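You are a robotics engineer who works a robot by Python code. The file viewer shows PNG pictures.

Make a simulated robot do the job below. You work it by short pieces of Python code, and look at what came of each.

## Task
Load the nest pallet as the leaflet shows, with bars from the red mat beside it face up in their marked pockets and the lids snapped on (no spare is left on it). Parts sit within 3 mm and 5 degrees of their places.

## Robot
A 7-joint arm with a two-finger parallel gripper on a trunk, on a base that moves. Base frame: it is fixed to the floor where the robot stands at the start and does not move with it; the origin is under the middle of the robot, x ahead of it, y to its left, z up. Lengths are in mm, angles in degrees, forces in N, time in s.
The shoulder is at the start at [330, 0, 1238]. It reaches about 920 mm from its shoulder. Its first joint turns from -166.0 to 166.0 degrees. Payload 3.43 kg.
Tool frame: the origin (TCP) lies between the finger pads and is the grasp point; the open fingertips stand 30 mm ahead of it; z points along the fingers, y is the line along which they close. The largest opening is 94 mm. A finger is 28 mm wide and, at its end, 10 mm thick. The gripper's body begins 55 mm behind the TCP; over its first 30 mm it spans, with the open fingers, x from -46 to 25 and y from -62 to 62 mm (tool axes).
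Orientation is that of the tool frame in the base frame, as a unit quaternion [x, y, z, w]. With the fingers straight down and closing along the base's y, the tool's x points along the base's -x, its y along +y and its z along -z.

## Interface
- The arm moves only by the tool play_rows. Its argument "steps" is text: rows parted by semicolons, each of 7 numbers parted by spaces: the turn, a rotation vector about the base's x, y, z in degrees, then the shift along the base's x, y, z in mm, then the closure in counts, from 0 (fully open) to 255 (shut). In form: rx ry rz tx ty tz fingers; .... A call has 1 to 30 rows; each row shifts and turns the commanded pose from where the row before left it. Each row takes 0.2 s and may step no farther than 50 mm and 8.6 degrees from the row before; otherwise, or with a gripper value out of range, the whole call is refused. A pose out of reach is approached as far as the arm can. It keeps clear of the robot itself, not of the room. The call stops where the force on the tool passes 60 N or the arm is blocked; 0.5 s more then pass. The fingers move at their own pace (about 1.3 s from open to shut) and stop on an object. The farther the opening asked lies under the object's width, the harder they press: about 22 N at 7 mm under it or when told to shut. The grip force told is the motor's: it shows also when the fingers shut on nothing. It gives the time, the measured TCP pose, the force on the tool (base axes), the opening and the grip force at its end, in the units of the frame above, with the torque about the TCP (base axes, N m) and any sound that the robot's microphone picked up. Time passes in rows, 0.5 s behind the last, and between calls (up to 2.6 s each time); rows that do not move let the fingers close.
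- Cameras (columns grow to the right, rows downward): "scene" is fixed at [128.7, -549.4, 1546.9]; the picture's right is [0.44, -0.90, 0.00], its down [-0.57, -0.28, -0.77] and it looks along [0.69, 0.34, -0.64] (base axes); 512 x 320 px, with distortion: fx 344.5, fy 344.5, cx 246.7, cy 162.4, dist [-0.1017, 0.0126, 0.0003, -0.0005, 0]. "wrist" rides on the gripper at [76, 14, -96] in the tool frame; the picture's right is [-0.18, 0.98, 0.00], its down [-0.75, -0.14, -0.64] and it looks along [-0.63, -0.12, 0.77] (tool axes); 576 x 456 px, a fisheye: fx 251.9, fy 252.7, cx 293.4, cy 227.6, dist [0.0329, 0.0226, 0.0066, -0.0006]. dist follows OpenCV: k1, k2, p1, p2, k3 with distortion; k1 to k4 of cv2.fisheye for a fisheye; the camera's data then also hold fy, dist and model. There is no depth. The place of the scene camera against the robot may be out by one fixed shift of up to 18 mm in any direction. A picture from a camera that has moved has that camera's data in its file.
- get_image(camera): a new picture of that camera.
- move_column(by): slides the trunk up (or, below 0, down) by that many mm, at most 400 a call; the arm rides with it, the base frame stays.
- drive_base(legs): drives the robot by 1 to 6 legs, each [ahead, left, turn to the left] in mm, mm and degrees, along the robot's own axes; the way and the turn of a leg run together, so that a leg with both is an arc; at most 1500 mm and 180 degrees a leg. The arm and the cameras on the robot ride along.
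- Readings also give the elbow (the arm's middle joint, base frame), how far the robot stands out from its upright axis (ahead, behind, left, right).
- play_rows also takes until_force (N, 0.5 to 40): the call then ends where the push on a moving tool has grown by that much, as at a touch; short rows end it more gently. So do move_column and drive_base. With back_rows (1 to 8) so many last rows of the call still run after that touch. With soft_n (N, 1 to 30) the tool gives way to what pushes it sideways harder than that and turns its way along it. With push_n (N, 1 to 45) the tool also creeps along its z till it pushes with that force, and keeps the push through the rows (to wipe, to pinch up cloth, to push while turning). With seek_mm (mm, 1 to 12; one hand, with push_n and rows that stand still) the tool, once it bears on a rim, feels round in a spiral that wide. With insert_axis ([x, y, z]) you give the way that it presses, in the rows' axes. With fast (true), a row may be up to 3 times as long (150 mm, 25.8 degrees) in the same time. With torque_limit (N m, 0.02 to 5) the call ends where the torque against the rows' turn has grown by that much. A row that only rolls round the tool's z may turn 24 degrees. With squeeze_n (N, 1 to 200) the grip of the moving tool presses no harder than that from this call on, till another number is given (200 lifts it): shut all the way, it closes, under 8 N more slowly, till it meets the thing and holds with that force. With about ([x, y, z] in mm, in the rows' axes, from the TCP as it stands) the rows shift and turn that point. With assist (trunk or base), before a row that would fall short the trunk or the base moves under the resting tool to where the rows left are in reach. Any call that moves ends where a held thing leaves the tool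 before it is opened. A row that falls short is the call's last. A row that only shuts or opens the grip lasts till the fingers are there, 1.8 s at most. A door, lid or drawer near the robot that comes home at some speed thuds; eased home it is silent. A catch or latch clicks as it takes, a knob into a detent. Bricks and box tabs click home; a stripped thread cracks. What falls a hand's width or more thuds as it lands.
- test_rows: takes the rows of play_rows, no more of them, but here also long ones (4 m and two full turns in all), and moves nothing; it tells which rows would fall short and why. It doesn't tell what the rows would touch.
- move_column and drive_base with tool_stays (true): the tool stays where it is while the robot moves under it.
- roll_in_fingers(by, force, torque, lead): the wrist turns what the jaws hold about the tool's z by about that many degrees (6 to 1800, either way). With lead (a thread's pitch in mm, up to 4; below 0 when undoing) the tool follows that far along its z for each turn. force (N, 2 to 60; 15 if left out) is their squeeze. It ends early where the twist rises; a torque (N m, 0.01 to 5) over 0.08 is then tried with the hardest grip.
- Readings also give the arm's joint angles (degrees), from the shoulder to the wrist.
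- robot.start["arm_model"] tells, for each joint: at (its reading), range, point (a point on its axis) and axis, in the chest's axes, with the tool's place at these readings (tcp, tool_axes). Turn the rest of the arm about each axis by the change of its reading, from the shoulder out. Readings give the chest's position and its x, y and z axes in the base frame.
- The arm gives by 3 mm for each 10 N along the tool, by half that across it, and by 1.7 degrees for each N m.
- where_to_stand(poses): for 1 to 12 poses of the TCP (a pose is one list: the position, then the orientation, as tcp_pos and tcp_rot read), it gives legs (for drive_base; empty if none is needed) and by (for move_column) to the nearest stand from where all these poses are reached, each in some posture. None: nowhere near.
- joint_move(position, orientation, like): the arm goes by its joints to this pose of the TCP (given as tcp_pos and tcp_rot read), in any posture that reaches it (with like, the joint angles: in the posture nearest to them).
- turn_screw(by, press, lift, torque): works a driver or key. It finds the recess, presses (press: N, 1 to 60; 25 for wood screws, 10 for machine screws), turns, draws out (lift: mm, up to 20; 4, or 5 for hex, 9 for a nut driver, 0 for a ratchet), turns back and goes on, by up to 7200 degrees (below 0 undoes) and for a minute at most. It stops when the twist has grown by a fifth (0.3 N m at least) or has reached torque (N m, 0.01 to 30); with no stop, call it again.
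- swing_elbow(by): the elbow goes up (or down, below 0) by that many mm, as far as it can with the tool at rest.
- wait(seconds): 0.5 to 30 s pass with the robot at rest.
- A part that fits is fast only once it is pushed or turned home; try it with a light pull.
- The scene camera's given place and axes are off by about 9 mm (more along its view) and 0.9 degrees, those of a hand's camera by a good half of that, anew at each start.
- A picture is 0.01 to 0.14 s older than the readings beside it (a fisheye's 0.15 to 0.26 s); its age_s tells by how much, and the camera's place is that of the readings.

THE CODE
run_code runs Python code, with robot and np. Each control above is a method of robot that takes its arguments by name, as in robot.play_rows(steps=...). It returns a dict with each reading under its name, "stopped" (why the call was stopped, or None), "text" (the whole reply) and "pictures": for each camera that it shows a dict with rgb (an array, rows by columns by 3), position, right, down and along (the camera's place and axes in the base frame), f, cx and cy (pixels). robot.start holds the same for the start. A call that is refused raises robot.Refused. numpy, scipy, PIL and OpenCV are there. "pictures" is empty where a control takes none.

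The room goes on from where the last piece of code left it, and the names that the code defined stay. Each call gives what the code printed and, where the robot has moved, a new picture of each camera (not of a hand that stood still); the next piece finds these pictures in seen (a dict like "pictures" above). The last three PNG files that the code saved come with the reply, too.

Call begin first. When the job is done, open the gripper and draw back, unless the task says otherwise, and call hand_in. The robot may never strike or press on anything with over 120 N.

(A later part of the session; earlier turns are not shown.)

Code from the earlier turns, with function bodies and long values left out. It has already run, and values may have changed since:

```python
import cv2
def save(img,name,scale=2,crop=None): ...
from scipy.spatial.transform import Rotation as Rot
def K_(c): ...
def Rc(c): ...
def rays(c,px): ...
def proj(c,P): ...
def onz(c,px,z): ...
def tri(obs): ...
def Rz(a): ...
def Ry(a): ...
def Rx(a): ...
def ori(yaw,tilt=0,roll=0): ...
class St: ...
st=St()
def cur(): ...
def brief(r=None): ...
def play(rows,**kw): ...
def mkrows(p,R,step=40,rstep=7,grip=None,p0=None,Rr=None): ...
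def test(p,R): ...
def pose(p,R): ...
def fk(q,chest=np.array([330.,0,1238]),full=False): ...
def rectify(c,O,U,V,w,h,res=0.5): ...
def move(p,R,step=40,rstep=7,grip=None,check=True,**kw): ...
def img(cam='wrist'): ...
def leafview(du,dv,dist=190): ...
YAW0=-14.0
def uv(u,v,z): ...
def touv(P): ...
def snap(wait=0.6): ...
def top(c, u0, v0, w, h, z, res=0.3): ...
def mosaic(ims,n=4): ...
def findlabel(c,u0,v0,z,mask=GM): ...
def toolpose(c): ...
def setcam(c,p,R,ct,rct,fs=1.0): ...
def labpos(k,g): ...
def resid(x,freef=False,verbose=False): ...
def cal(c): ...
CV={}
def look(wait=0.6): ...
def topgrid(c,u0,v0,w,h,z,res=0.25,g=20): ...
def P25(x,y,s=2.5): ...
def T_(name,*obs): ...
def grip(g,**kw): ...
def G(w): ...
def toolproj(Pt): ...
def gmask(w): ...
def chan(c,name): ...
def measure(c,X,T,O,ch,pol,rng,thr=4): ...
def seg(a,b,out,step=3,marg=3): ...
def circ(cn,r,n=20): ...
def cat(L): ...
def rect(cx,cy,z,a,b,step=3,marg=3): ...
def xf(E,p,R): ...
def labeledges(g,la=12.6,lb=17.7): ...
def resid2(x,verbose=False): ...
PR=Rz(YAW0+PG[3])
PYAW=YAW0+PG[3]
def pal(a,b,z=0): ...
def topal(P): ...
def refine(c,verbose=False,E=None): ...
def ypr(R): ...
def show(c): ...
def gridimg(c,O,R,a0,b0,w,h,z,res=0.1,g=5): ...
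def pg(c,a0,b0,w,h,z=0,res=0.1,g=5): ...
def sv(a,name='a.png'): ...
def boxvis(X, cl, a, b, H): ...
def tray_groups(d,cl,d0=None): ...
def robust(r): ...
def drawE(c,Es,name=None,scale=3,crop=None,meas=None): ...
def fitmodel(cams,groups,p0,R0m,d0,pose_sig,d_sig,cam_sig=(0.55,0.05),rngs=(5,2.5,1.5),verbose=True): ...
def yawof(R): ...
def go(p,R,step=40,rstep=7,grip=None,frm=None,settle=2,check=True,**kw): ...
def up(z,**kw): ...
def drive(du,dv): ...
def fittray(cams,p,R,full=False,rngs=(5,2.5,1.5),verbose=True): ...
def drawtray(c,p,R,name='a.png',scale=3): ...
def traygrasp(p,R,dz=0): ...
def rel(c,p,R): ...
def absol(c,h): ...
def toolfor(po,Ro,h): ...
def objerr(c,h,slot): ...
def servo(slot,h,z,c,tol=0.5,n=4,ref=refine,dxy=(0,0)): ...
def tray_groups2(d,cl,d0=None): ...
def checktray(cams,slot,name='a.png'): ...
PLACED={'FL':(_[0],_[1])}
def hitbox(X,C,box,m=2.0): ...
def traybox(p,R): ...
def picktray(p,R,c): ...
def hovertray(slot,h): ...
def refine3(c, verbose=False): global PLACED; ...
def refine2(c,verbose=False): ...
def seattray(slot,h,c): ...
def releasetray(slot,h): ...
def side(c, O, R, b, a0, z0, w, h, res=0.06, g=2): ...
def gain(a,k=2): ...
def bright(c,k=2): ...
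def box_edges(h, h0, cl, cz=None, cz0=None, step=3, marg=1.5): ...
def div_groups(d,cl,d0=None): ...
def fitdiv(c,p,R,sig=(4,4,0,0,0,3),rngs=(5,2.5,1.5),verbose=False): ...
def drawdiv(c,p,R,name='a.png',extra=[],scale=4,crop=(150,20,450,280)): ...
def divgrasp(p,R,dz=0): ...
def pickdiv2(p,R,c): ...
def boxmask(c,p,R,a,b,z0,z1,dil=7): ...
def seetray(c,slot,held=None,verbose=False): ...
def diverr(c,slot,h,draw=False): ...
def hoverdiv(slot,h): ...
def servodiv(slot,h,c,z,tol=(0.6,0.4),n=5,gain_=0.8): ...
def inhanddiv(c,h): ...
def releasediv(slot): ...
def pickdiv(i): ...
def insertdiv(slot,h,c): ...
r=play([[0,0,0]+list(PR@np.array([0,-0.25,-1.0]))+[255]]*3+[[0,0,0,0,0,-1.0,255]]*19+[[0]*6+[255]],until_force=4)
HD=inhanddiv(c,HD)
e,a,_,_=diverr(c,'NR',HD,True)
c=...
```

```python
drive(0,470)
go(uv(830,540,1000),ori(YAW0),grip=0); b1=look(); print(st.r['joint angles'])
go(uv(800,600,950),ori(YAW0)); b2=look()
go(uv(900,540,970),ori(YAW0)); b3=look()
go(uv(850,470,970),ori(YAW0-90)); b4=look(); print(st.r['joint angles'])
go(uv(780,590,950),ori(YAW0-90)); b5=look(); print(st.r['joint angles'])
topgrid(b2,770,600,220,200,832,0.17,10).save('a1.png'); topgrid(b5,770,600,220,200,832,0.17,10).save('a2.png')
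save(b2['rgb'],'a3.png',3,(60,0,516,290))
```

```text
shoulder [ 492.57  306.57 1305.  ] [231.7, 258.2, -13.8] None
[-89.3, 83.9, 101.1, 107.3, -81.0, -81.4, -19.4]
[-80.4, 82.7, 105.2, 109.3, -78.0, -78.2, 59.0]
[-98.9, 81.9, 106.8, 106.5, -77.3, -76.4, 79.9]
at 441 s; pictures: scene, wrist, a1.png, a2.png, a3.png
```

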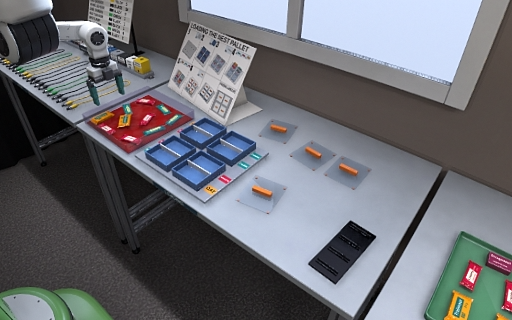

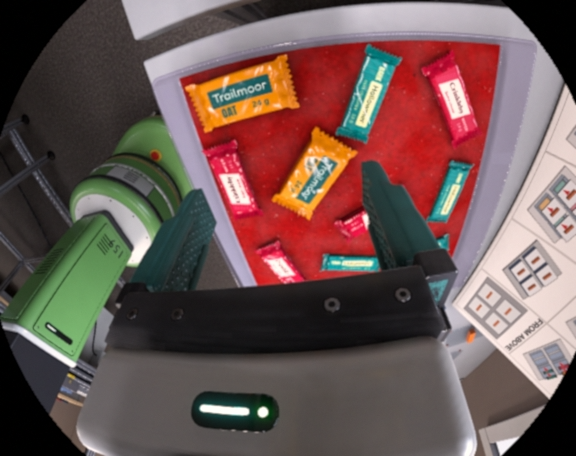

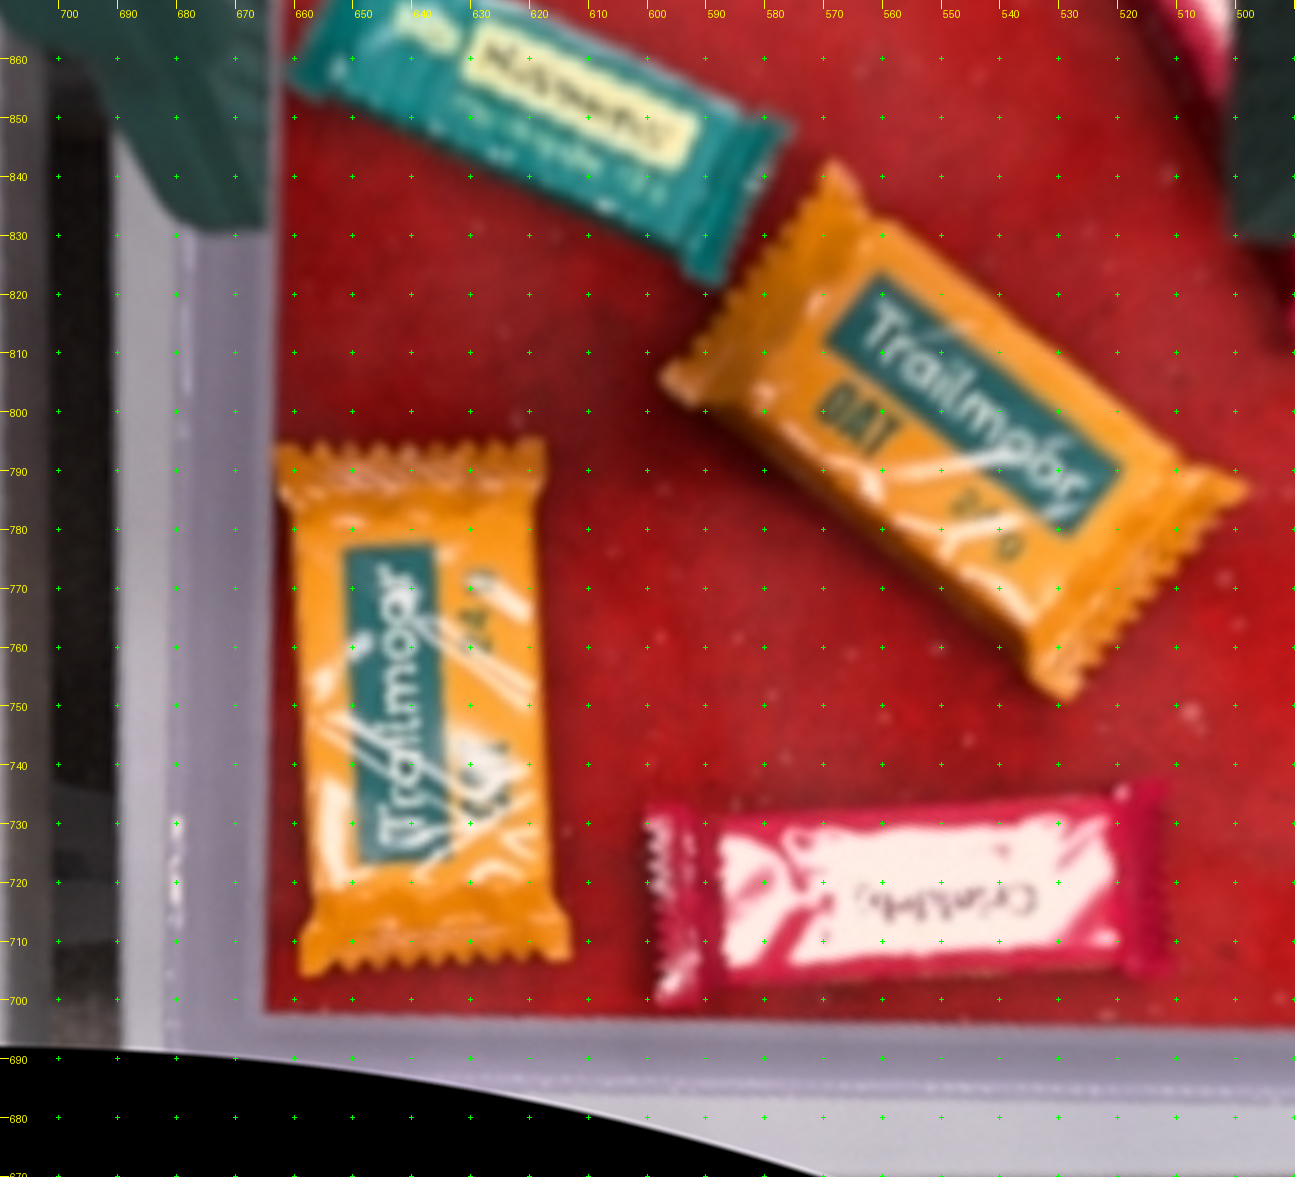

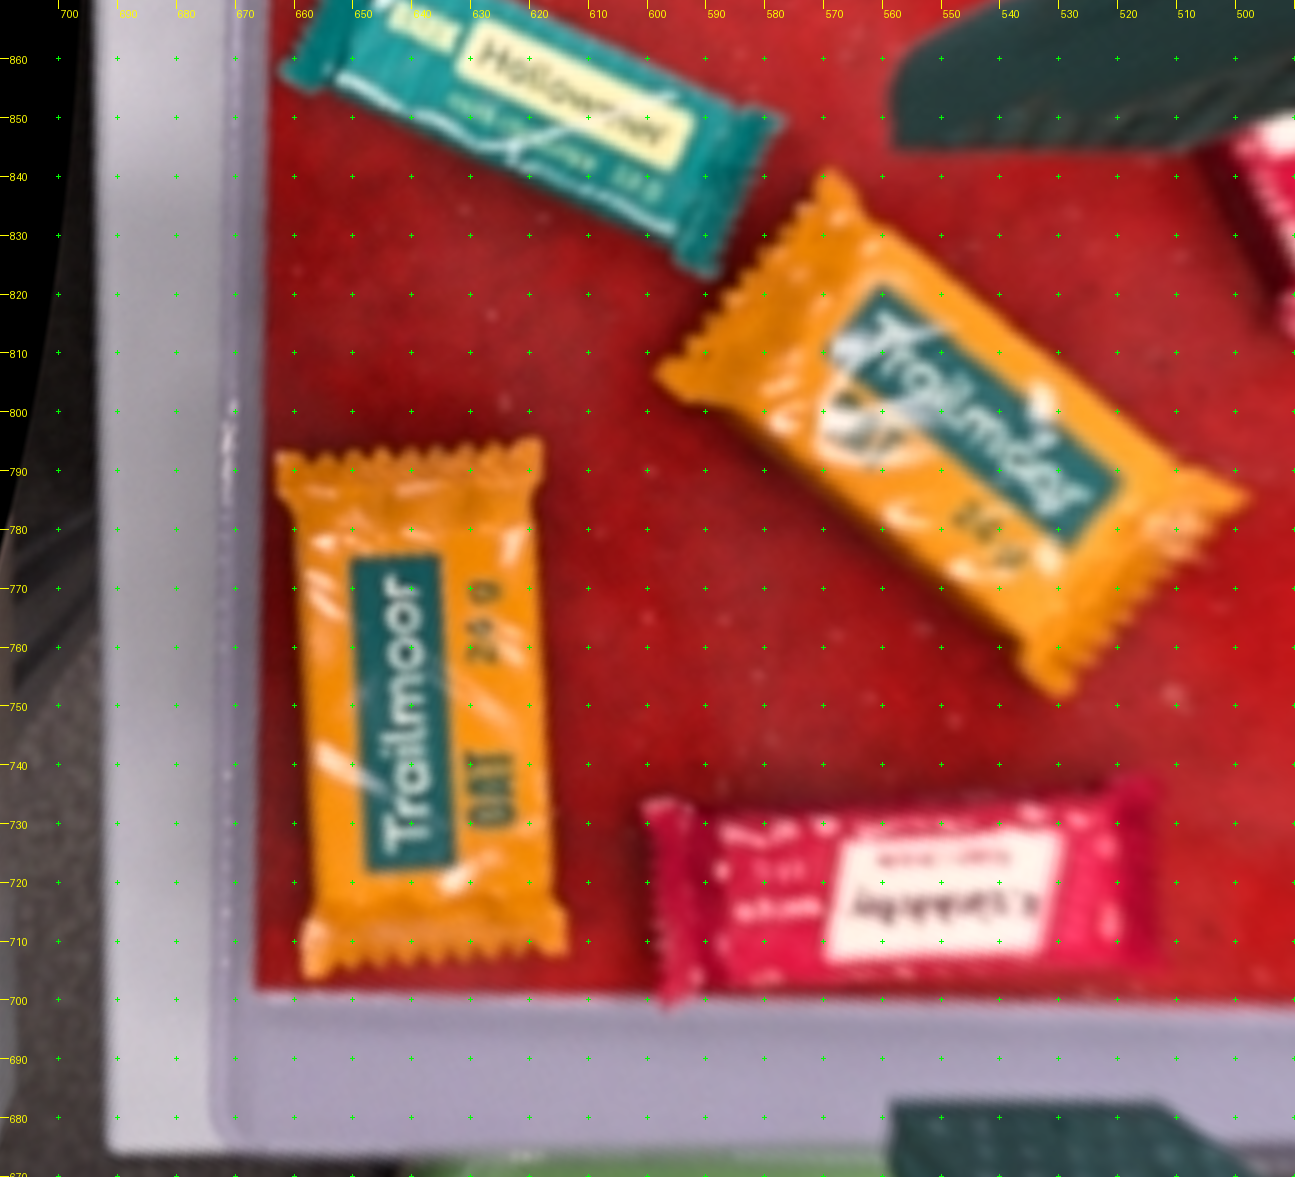

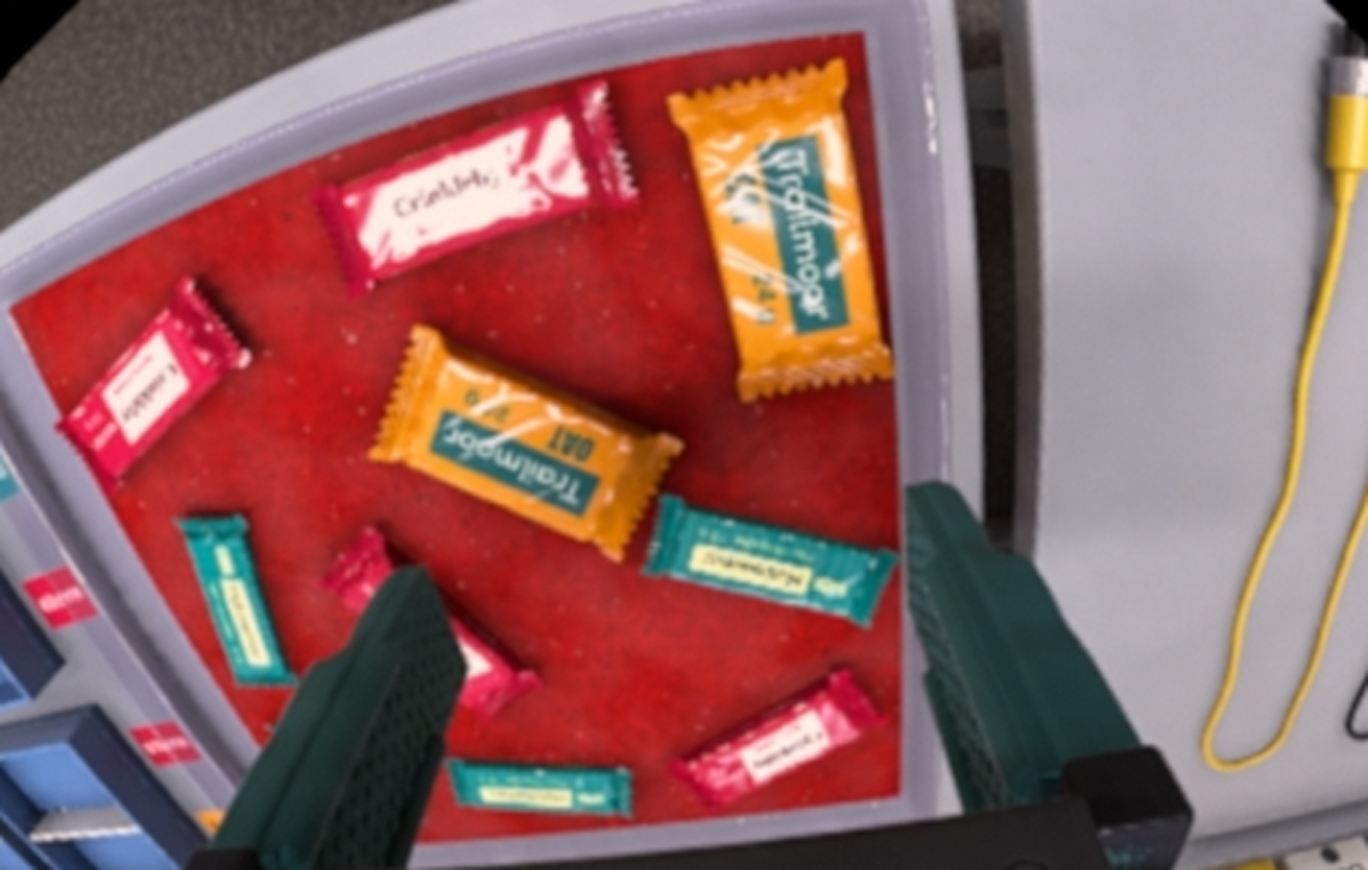

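```python
BV=[b1,b2,b3,b4,b5,CV[15],CV[16]]
BARS={'G1':(939,507,-10),'G2':(851,617,-26),'G3':(921,419,105),'G4':(827,418,75),'R1':(934,608,25),'R2':(853,494,-60),'R3':(742,429,16),'R4':(718,556,182),'O1':(797,548,-39),'O2':(750,638,92.5)}
def barframe(k,z=0): 
    u,v,a=BARS[k]; return uv(u,v,z),Rz(YAW0+a)
def patch(c,O,R,w,h,z,res=0.5):
    if 'mask' not in c: c['mask']=gmask(c['w'])
    o=O+R@np.array([h/2,w/2,0]); o[2]=z
    im=rectify(c,o,-R[:,1],-R[:,0],w,h,res)
    ok=rectify(dict(c,rgb=(1-c['mask'])*255),o,-R[:,1],-R[:,0],w,h,res)>200
    return im,ok
def sweep(O,R,w,h,zs,views):
    out=[]
    for z in zs:
        P=[]
        for c in views:
            im,ok=patch(c,O,R,w,h,z)
            if ok.mean()>0.999:
                a=cv2.GaussianBlur(im.astype(np.float32),(0,0),1.5); a=a-cv2.GaussianBlur(a,(0,0),8); a=a.ravel(); P.append(a/np.linalg.norm(a))
            else: P.append(None)
        out.append(P)
    good=[i for i in range(len(views)) if all(P[i] is not None for P in out)]
    sc=[np.linalg.norm(np.mean([P[i] for i in good],0)) for P in out]
    return zs[int(np.argmax(sc))],len(good),round(float(max(sc)),2)
zs=np.arange(820,846,0.5)
for k in BARS: print(k,sweep(*barframe(k),60,18,zs,BV))
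for uu,vv in [(890,560),(780,470),(745,500),(890,460)]: print('mat',sweep(uv(uu,vv,0),Rz(YAW0),36,30,zs,BV))
sv(mosaic([gridimg(c,*barframe(k),0,0,110,60,z,0.22,10) for k,c,z in [('G1',b3,830),('G2',b5,830),('G3',b4,830),('G4',b4,830),('R1',b5,831),('R2',b3,831),('R3',b4,831),('R4',b2,831),('O1',b1,831),('O2',b5,831)]],3))
```

```text
G1 (np.float64(832.0), 6, 0.94)
G2 (np.float64(832.0), 5, 0.93)
numpy/_core/fromnumeric.py:3860: RuntimeWarning: Mean of empty slice.
  return _methods._mean(a, axis=axis, dtype=dtype,
numpy/_core/_methods.py:144: RuntimeWarning: invalid value encountered in scalar divide
  ret = ret.dtype.type(ret / rcount)
G3 (np.float64(820.0), 0, nan)
G4 (np.float64(832.5), 5, 0.92)
R1 (np.float64(835.5), 2, 0.96)
R2 (np.float64(838.0), 5, 0.88)
R3 (np.float64(835.0), 3, 0.9)
R4 (np.float64(836.0), 4, 0.82)
O1 (np.float64(837.0), 6, 0.77)
O2 (np.float64(836.5), 3, 0.86)
mat (np.float64(824.5), 6, 0.9)
mat (np.float64(823.5), 6, 0.94)
mat (np.float64(827.0), 5, 0.83)
mat (np.float64(825.0), 5, 0.95)
at 441 s; pictures: a.png
```

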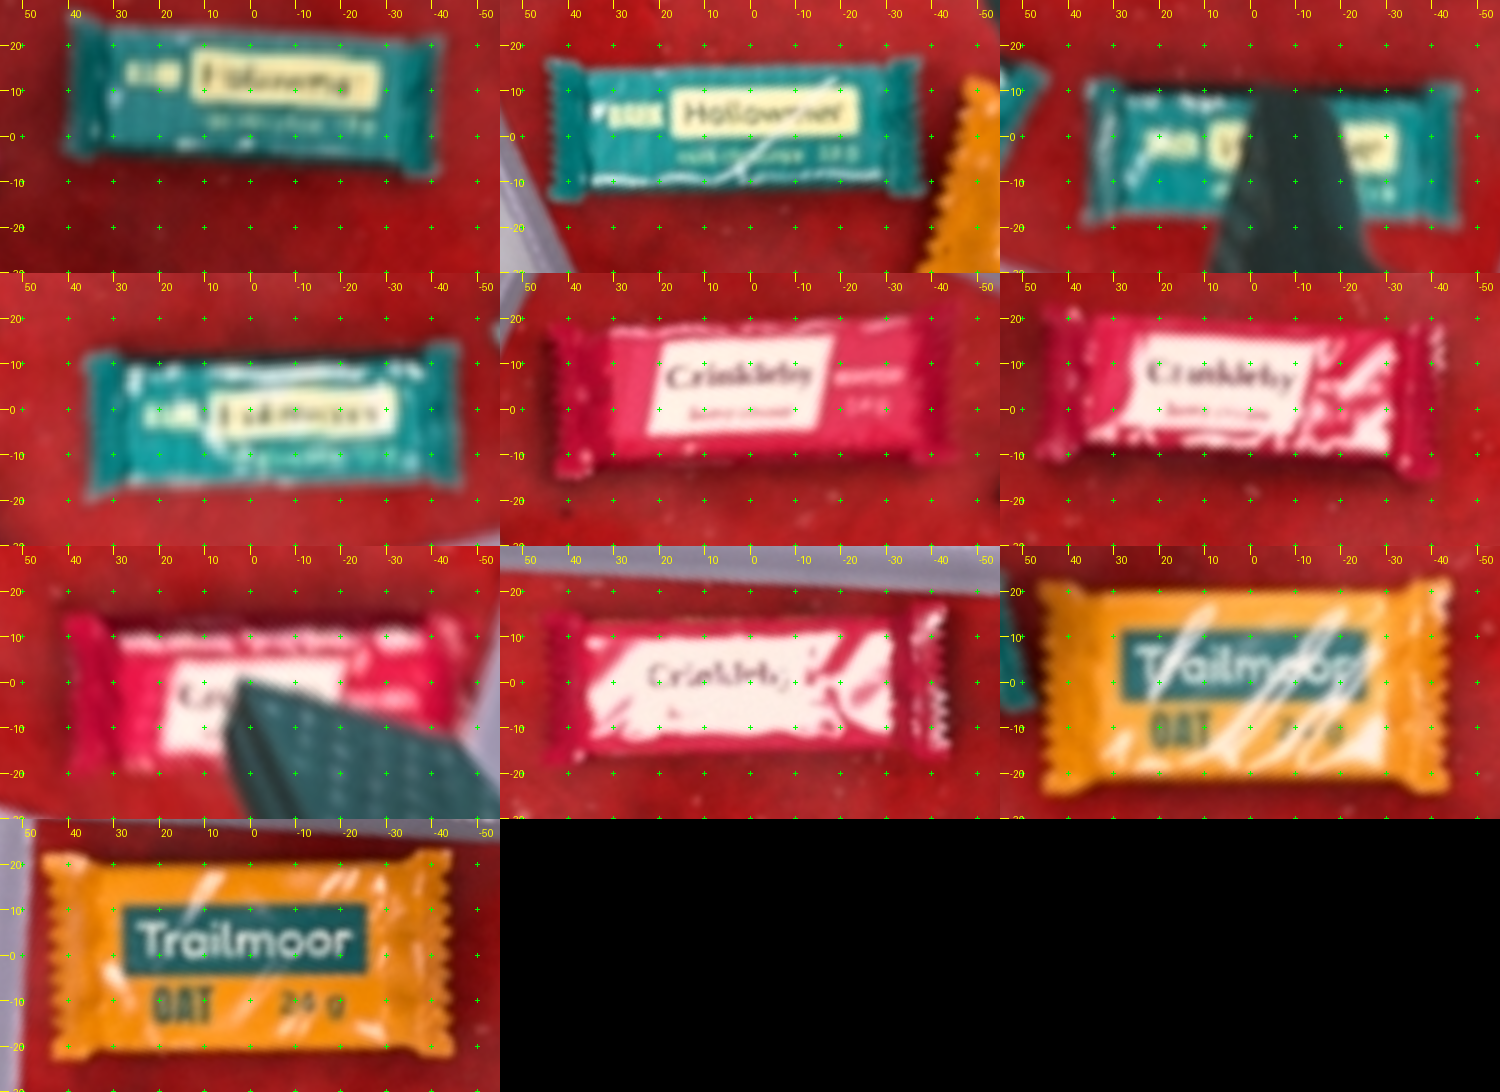

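```python
ZM=824.0
BDIM={'G':[26.5,81,8],'R':[29,86.5,12],'O':[41,88,13]}
_chan0=chan
def chan(c,name):
    key='ch_'+name
    if key not in c:
        a=c['rgb'].astype(np.float32); r,g,b=a[...,0],a[...,1],a[...,2]
        if name=='Gmat': c[key]=g-r
        elif name=='Omat': c[key]=g-0.5*b
        elif name=='Rmat': c[key]=np.minimum(b-0.7*g,45)*2
        elif name=='Gtray': c[key]=(g-b)/(g+b+20)*400
        elif name in('Rtray','Otray'): c[key]=(r-b)/(r+b+20)*200
        else: return _chan0(c,name)
    return c[key]
def bar_groups_for(kind,bg):
    W0,L0,H=BDIM[kind]
    def groups(d,cl,d0=None):
        W,L=d; E=[]; s=np.arange(-(L0/2-13),L0/2-12.9,2.0)[:,None]; s-=s.mean(); s2=np.arange(-(W0/2-1),W0/2-0.9,1.0)[:,None]; s2-=s2.mean()
        for sg in (1,-1):
            o=np.array([sg,0,0.]); t=np.array([0,1.,0]); E.append((o*W/2+t*s+[0,0,H/2],np.tile(t,(len(s),1)),np.tile(o,(len(s),1))))
        E2=[]
        for sg in (1,-1):
            o=np.array([0,sg,0.]); t=np.array([1.,0,0]); E2.append((o*L/2+t*s2+[0,0,H/2],np.tile(t,(len(s2),1)),np.tile(o,(len(s2),1))))
        return [(cat(E),kind+bg,-1,3),(cat(E2),kind+bg,-1,3)]
    return groups
def fitbar(cams,kind,bg,p,R,sig=(6,6,0,0,0,5),dsig=(2,1),rngs=(7,4,2.5),verbose=False):
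    for c in cams: chan(c,kind+bg)
    p,R,d,cs=fitmodel(cams,bar_groups_for(kind,bg),p,R,BDIM[kind][:2],list(sig),list(dsig),cam_sig=(0,0) if len(cams)==1 else (0.55,0.05),rngs=rngs,verbose=verbose)
    return p,R,d
def barview(c,kind,p,R,res=0.22):
    W,L,H=BDIM[kind]; im=gridimg(c,p,R,0,0,110,60,H/2,res,10)
    cv2.rectangle(im,(int((55-L/2)/res),int((30-W/2)/res)),(int((55+L/2)/res),int((30+W/2)/res)),(255,255,0),1)
    return im
BP={}; ims=[]
for k,c,dx,dy,da in [('G1',b3,8.5,0,-3),('G2',b5,1.5,3.4,0.5),('G3',b3,-4,-4.5,0),('G4',b4,-2.5,-5,1.3),('R1',b5,3.5,-1,2),('R2',b3,4.5,3,-2),('R3',b1,-2,-3,0),('R4',b2,-0.5,1,1),('O1',b1,-1,1.5,0),('O2',b5,0,0.5,0.3)]:
    O,R=barframe(k,ZM); p=O+R@np.array([dx,dy,0]); R=Rz(da)@R
    p,R,d=fitbar([b1,b2,b3,b4,b5],k[0],'mat',p,R,rngs=(4,2.5,2)); BP[k]=(p,R); print(k,touv(p),yawof(R)-YAW0,d); ims.append(barview(c,k[0],p,R))
sv(mosaic(ims,3))
```

```text
G1 [948.99 504.75 824.  ] -12.969983007626496 [28.7  81.13]
G2 [854.5  618.85 824.  ] -24.869262207499702 [27.64 81.77]
G3 [927.02 415.29 824.  ] 103.78256041416125 [28.2  81.54]
G4 [831.4  413.19 824.  ] 75.92840644154941 [28.23 80.73]
R1 [940.07 609.64 824.  ] 26.910246770676064 [29.21 87.24]
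R2 [858.03 490.11 824.  ] -62.8438601241474 [28.49 86.38]
R3 [739.86 424.58 824.  ] 17.012661351345102 [29.63 85.69]
R4 [718.07 555.39 824.  ] 183.34019147230936 [28.73 86.43]
O1 [796.55 548.38 824.  ] -39.07433642859548 [41.11 87.86]
O2 [750.13 638.33 824.  ] 93.05563896131649 [41.26 87.67]
at 441 s; pictures: a.png
```

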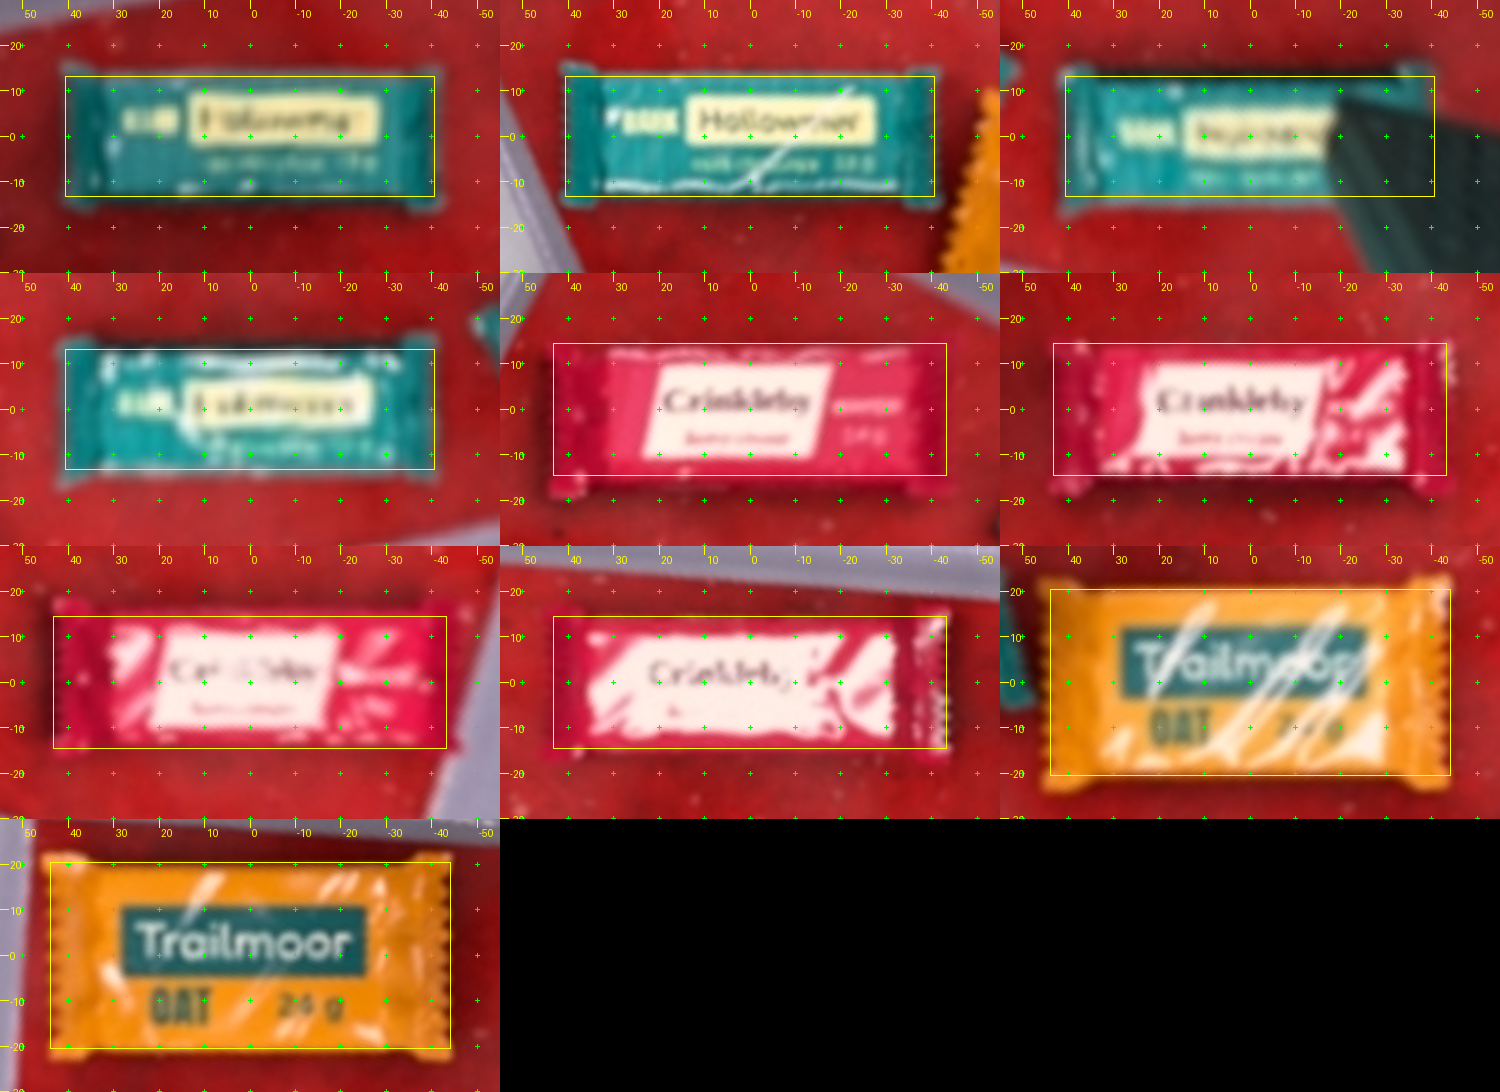

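```python
topgrid(b3,900,520,340,220,824,0.25,10).save('a1.png')
topgrid(b1,840,520,360,360,861,0.3,10).save('a2.png')
topgrid(b4,840,520,360,360,861,0.3,10).save('a3.png')
```

```text
at 441 s; pictures: a1.png, a2.png, a3.png
```

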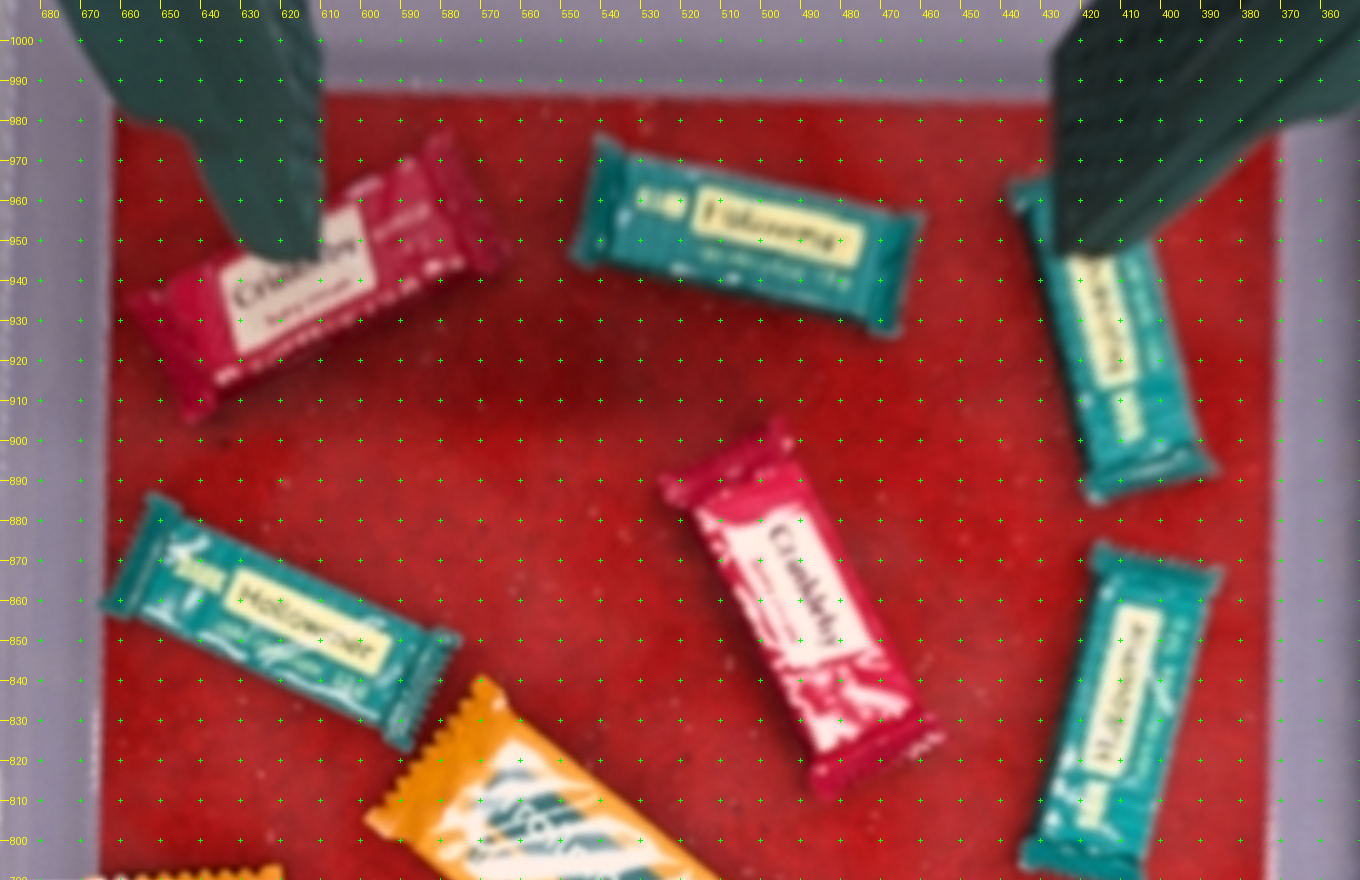

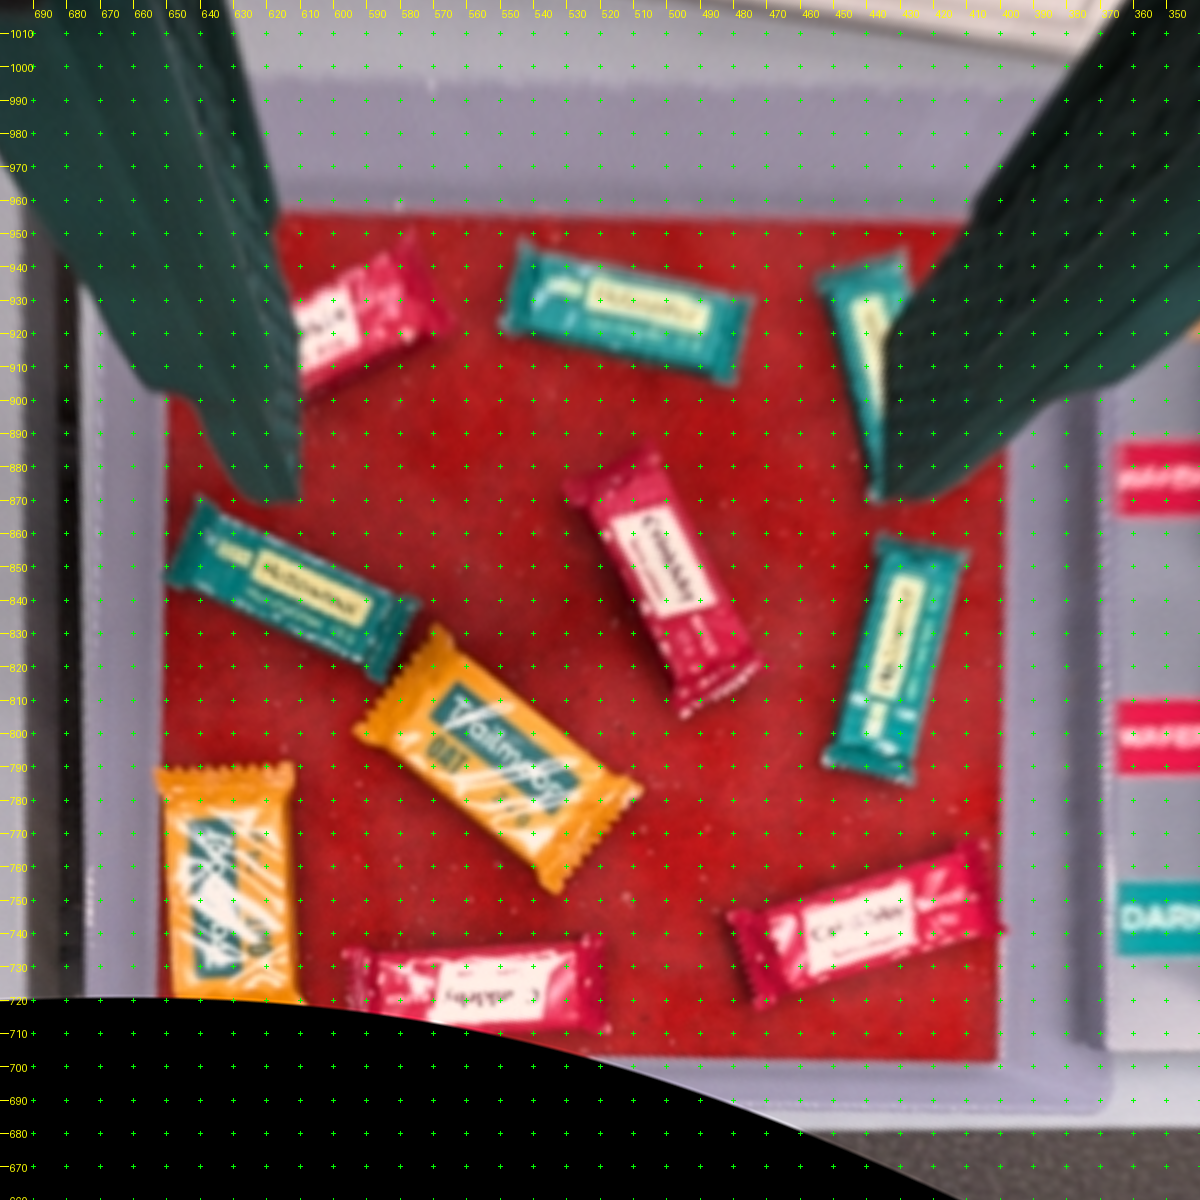

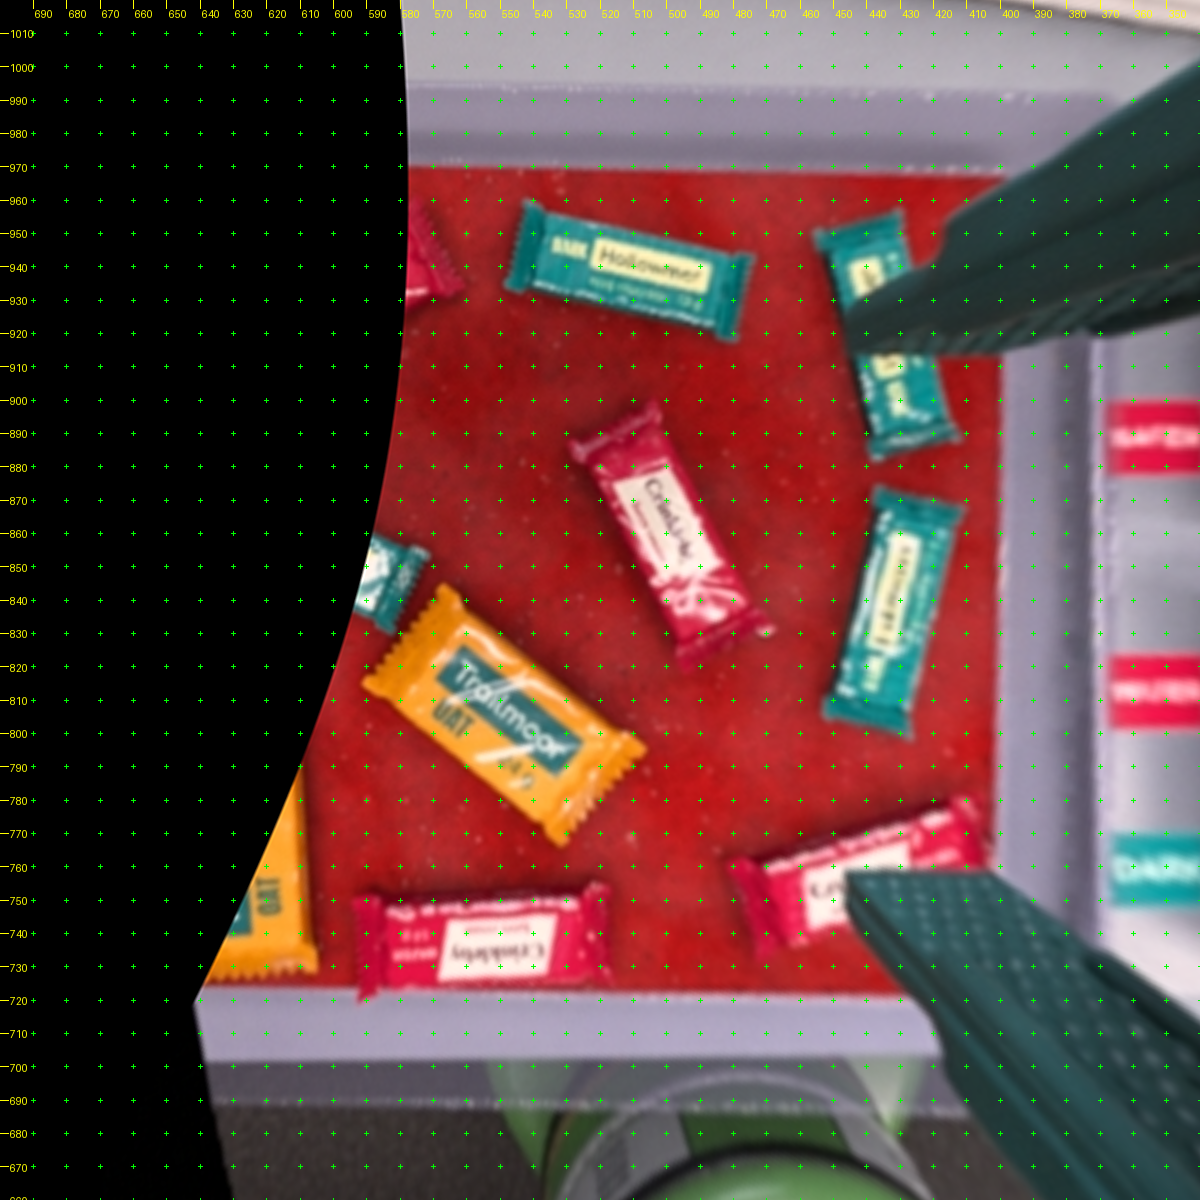

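```python
BDIM={'G':[27.6,81.3,8],'R':[29,86.5,12],'O':[41.2,87.8,13]}
TIP={'G':1.6,'R':2.5,'O':6.0}
def bargrasp(kind,p,R,dz=0): return p+[0,0,30+TIP[kind]+dz],ori(yawof(R)-90)
def pickbar(k,extra=11):
    kind=k[0]; p,R=BP[k]; W=BDIM[kind][0]
    go(*bargrasp(kind,p,R,85),grip=G(W+24))
    go(*bargrasp(kind,p,R,52),step=15); c=look(); print(st.r['joint angles'])
    p,R,d=fitbar([c],kind,'mat',p,R,sig=(2,2,0,0,0,1),rngs=(4,2.5)); print('err',bargrasp(kind,p,R,52)[0]-c['tp'],ypr(c['tR']),yawof(R),d,'moved',p-BP[k][0])
    ims=[barview(c,kind,p,R)]
    go(*bargrasp(kind,p,R,40),step=6,frm=c,grip=G(W+extra),settle=3); c=look(); print('err',bargrasp(kind,p,R,40)[0]-c['tp'],c['w'])
    go(*bargrasp(kind,p,R,15),step=6,frm=c,until_force=4,check=False); c=look()
    e=bargrasp(kind,p,R,15)[0]-c['tp']; print('err',e,ypr(c['tR'])); ims.append(barview(c,kind,p,R))
    tp,tR=bargrasp(kind,p,R,0)
    for i in range(3):
        rows=mkrows(tp,tR,3,7,None,c['tp'],c['tR']); r=play(rows+[[0]*6+[st.grip]],until_force=3)
        if r['stopped']: brief()
        c=look(); e=tp-c['tp']; print('err',e,ypr(c['tR']))
        if abs(e[2])<1.0 and abs(e@R[:,0])<1.5 and abs(e@R[:,1])<2.5: break
    ims.append(barview(c,kind,p,R))
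    h=rel(c,p,R)
    grip(255,squeeze_n=8); st.r=robot.wait(seconds=1.0); brief()
    assert W-8<st.r['gripper_width']<W+2
    play([[0,0,0,0,0,4,255]]*2+[[0,0,0,0,0,12,255]]*4); c=look(); brief()
    h=(np.array([h[0][0],0,h[0][2]]),ori(-90).T); print('in hand',h[0])
    ims.append(barview(c,kind,*absol(c,h))); sv(mosaic(ims,2),'b.png')
    return h,c
HB,c=pickbar('G2')
```

```text
[-87.5, 78.2, 107.2, 87.6, -78.3, -72.7, 111.2]
err [ 0.1  -0.95 -1.13] [-128.79    0.05   -0.1 ] -38.97085336609764 [27.13 81.49] moved [-0.59 -0.63  0.  ]
err [-1.38 -0.9  -0.92] 38.9
err [2.17 0.07 0.91] [-128.72    0.03   -0.08]
err [-1.42  0.1  -0.06] [-129.19    0.02   -0.15]
p [978.7, 392.7, 854.8] ypr [-129.18    0.      0.  ] F [-0.4, -0.1, 0.8] T [0.01, 0.02, -0.02] w 26.5 g 6.0 stop None  | mean force: [-0.19, -0.2, 0.92] | stops so far: 1
p [978.8, 392.9, 911.0] ypr [-129.18    0.      0.  ] F [0.1, 0.2, -0.1] T [-0.01, 0.01, -0.02] w 26.5 g 6.7 stop None  | mean force: [0.15, -0.02, -0.19] | stops so far: 1
in hand [-0.83  0.   31.66]
at 456 s; pictures: scene, wrist, b.png
```

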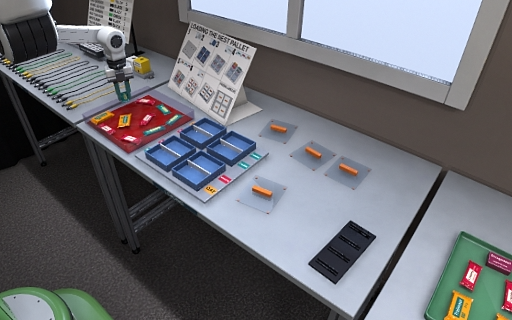

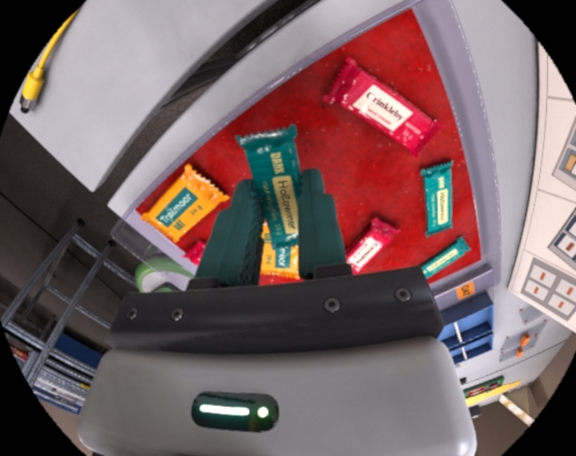

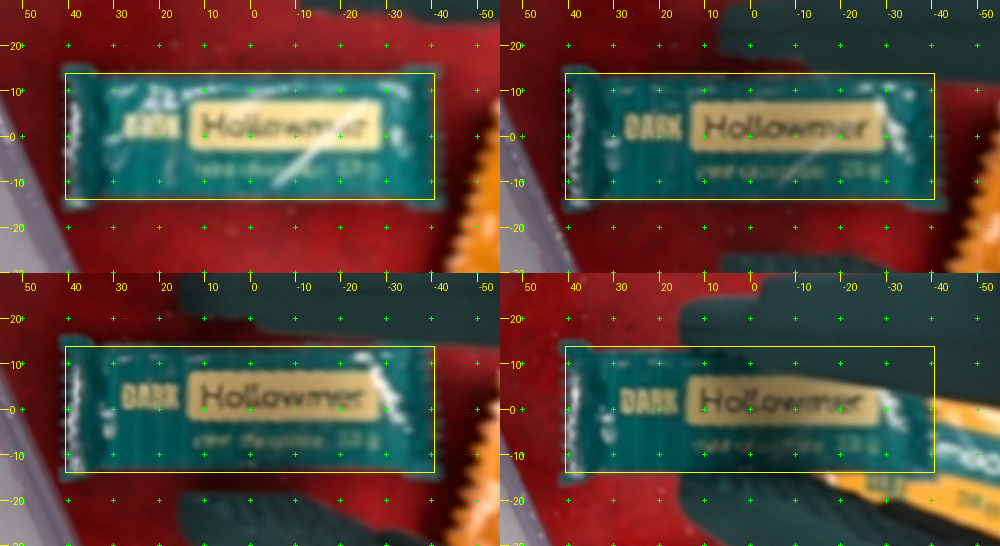

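```python
def barerr(c,slot,sg,kind,h):
    W,L,H=BDIM[kind]; pb,Rb=absol(c,h); pt,Rt=seetray(c,slot,(pb,Rb,W/2+2,L/2,0,H))
    e=(pb-pt)@Rt-[sg*30.4,0,5.3]; a=Rot.from_matrix(Rt.T@Rb).as_euler('ZYX',degrees=True); print('bar in pocket',e,a,'tray shift',(pt-PLACED[slot][0]))
    return e,a,pt,Rt
def servobar(slot,sg,kind,h,c,z,tol=0.8,n=4,gain_=0.8,force=3):
    e,a,pt,Rt=barerr(c,slot,sg,kind,h)
    for i in range(n):
        tp,tR=toolfor(pt+Rt@np.array([sg*30.4,0,5.3+z]),Rt,h)
        d=tp-c['tp']; rv=Rot.from_matrix(tR@c['tR'].T).as_rotvec(degrees=True)
        d[:2]*=gain_; rv*=gain_; k=int(np.ceil(max(1,np.linalg.norm(d)/3)))
        r=play([list(rv/k)+list(d/k)+[255]]*k+[[0]*6+[255]],until_force=force)
        if r['stopped']: brief()
        c=look(); e,a,pt,Rt=barerr(c,slot,sg,kind,h)
        if abs(e[0])<tol and abs(e[1])<tol and abs(a[0])<0.6 and abs(e[2]-z)<1.5: break
    return c,e
def hoverbar(slot,sg,kind,h):
    pt,Rt=PLACED[slot]; Rt=Rz(yawof(Rt)); P=pt+Rt@np.array([sg*30.4,0,5.3])
    go(*toolfor(P+[0,0,70],Rt,h),step=35); print(st.r['joint angles'])
    go(*toolfor(P+[0,0,33],Rt,h),step=8,until_force=4); c=look()
    sv(barview(c,kind,*absol(c,h),res=0.12),'b.png')
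    return c
def lowerbar(slot,sg,kind,h,c):
    c,e=servobar(slot,sg,kind,h,c,23)
    c,e=servobar(slot,sg,kind,h,c,5,tol=0.9,n=2)
    r=play([[0,0,0,0,0,-1.0,255]]*int(e[2]+5)+[[0]*6+[255]],until_force=2.5); brief(); c=look(); e,a,pt,Rt=barerr(c,slot,sg,kind,h)
    return c,e
up(935)
c=hoverbar('FR',1,'G',HB)
c,e=lowerbar('FR',1,'G',HB,c)
```

```text
[-23.6, 70.6, 92.2, 84.6, -70.9, -86.2, 27.5]
bar in pocket [-1.19  1.78 30.98] [-0.02 -0.03 -0.08] tray shift [-0.07  0.89  0.64]
bar in pocket [ 0.09  1.29 23.12] [-0.06 -0.04 -0.1 ] tray shift [-0.33  1.01  0.93]
bar in pocket [-0.39 -0.69 22.31] [-0.03 -0.07 -0.09] tray shift [-0.32  1.36  0.33]
bar in pocket [-0.39 -0.69 22.31] [-0.03 -0.07 -0.09] tray shift [-0.32  1.36  0.33]
bar in pocket [0.24 0.42 5.26] [-0.01 -0.07 -0.16] tray shift [-0.22  0.75  0.83]
p [952.9, -118.5, 870.1] ypr [-103.4     0.07   -0.09] F [-0.8, 0.1, 0.9] T [0.01, 0.0, 0.03] w 26.5 g 6.6 stop stopped in row 7: the force on the tool changed by as much as was asked; the commanded pose now lies on the row's line, as far along as the tool got  | joints allow a turn about the tool's z of: [140.0, -230.0] | stops so far: 1 | stopped in row 7: the force on the tool changed by as much as was asked; the commanded pose now lies on the row's line, as far along as the tool got
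bar in pocket [-0.7   0.49  0.24] [-0.01 -0.02 -0.01] tray shift [-0.19  0.81 -0.31]
at 471 s; pictures: scene, wrist, b.png
```

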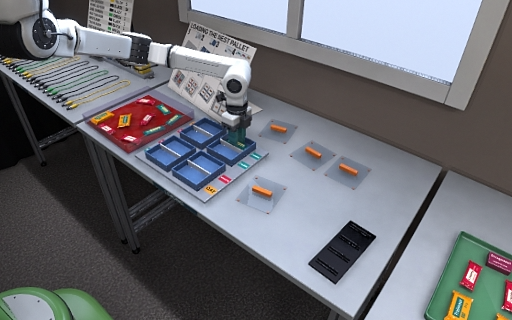

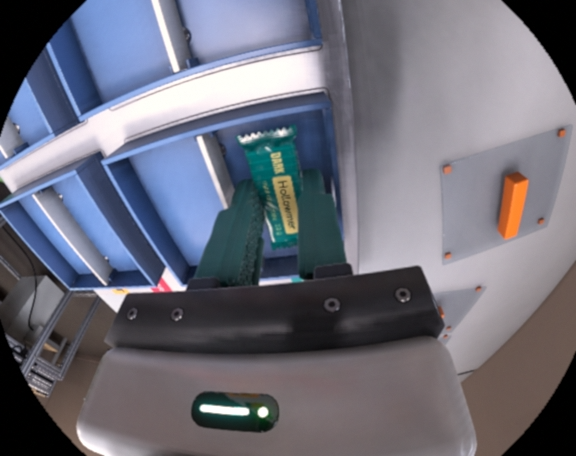

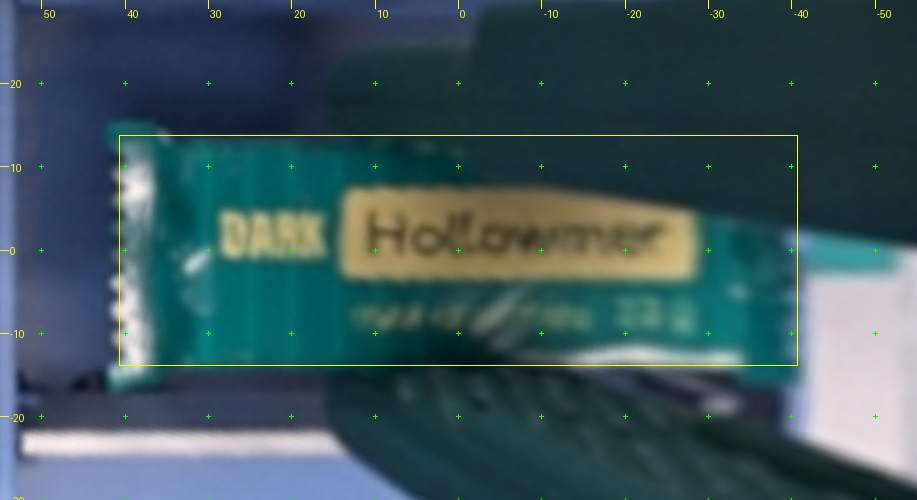

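```python
FINAL={}
def checkbar(c,slot,sg,kind):
    pt,Rt=seetray(c,slot)
    p,R,d=fitbar([c],kind,'tray',pt+Rt@np.array([sg*30.4,0,5.3]),Rt,sig=(3,3,0,0,0,4),rngs=(6,3,2))
    e=(p-pt)@Rt-[sg*30.4,0,5.3]; print('BAR',slot,sg,kind,'err',e,'yaw %.2f'%(yawof(R)-yawof(Rt)),d); FINAL[slot,sg]=(e,yawof(R)-yawof(Rt))
    return barview(c,kind,pt+Rt@np.array([sg*30.4,0,5.3]),Rt,res=0.12)
def releasebar(slot,sg,kind,extra=5.5):
    w=st.r['gripper_width']
    grip(G(w+extra)); st.r=robot.wait(seconds=0.6); brief()
    r=play([[0,0,0,0,0,4,st.grip]]*7,until_force=4)
    if r['stopped']: brief(); raise Exception('caught')
    play([[0,0,0,0,0,12,st.grip]]*2)
    pt,Rt=PLACED[slot]
    go(pt+Rt@np.array([sg*30.4-22,-55,105]),ori(PYAW-90),grip=G(60)); c=look()
    sv(checkbar(c,slot,sg,kind),'c_%s%d.png'%(slot,sg))
releasebar('FR',1,'G')
```

```text
p [953.1, -118.5, 870.1] ypr [-103.4     0.07   -0.09] F [0.2, 0.1, 1.3] T [0.0, 0.02, -0.01] w 32.4 g 0.0 stop None  | mean force: [-0.46, 0.02, 1.28] | stops so far: 1
BAR FR 1 G err [-0.85  1.43 -0.  ] yaw 0.32 [26.59 80.88]
at 477 s; pictures: scene, wrist, c_FR1.png
```

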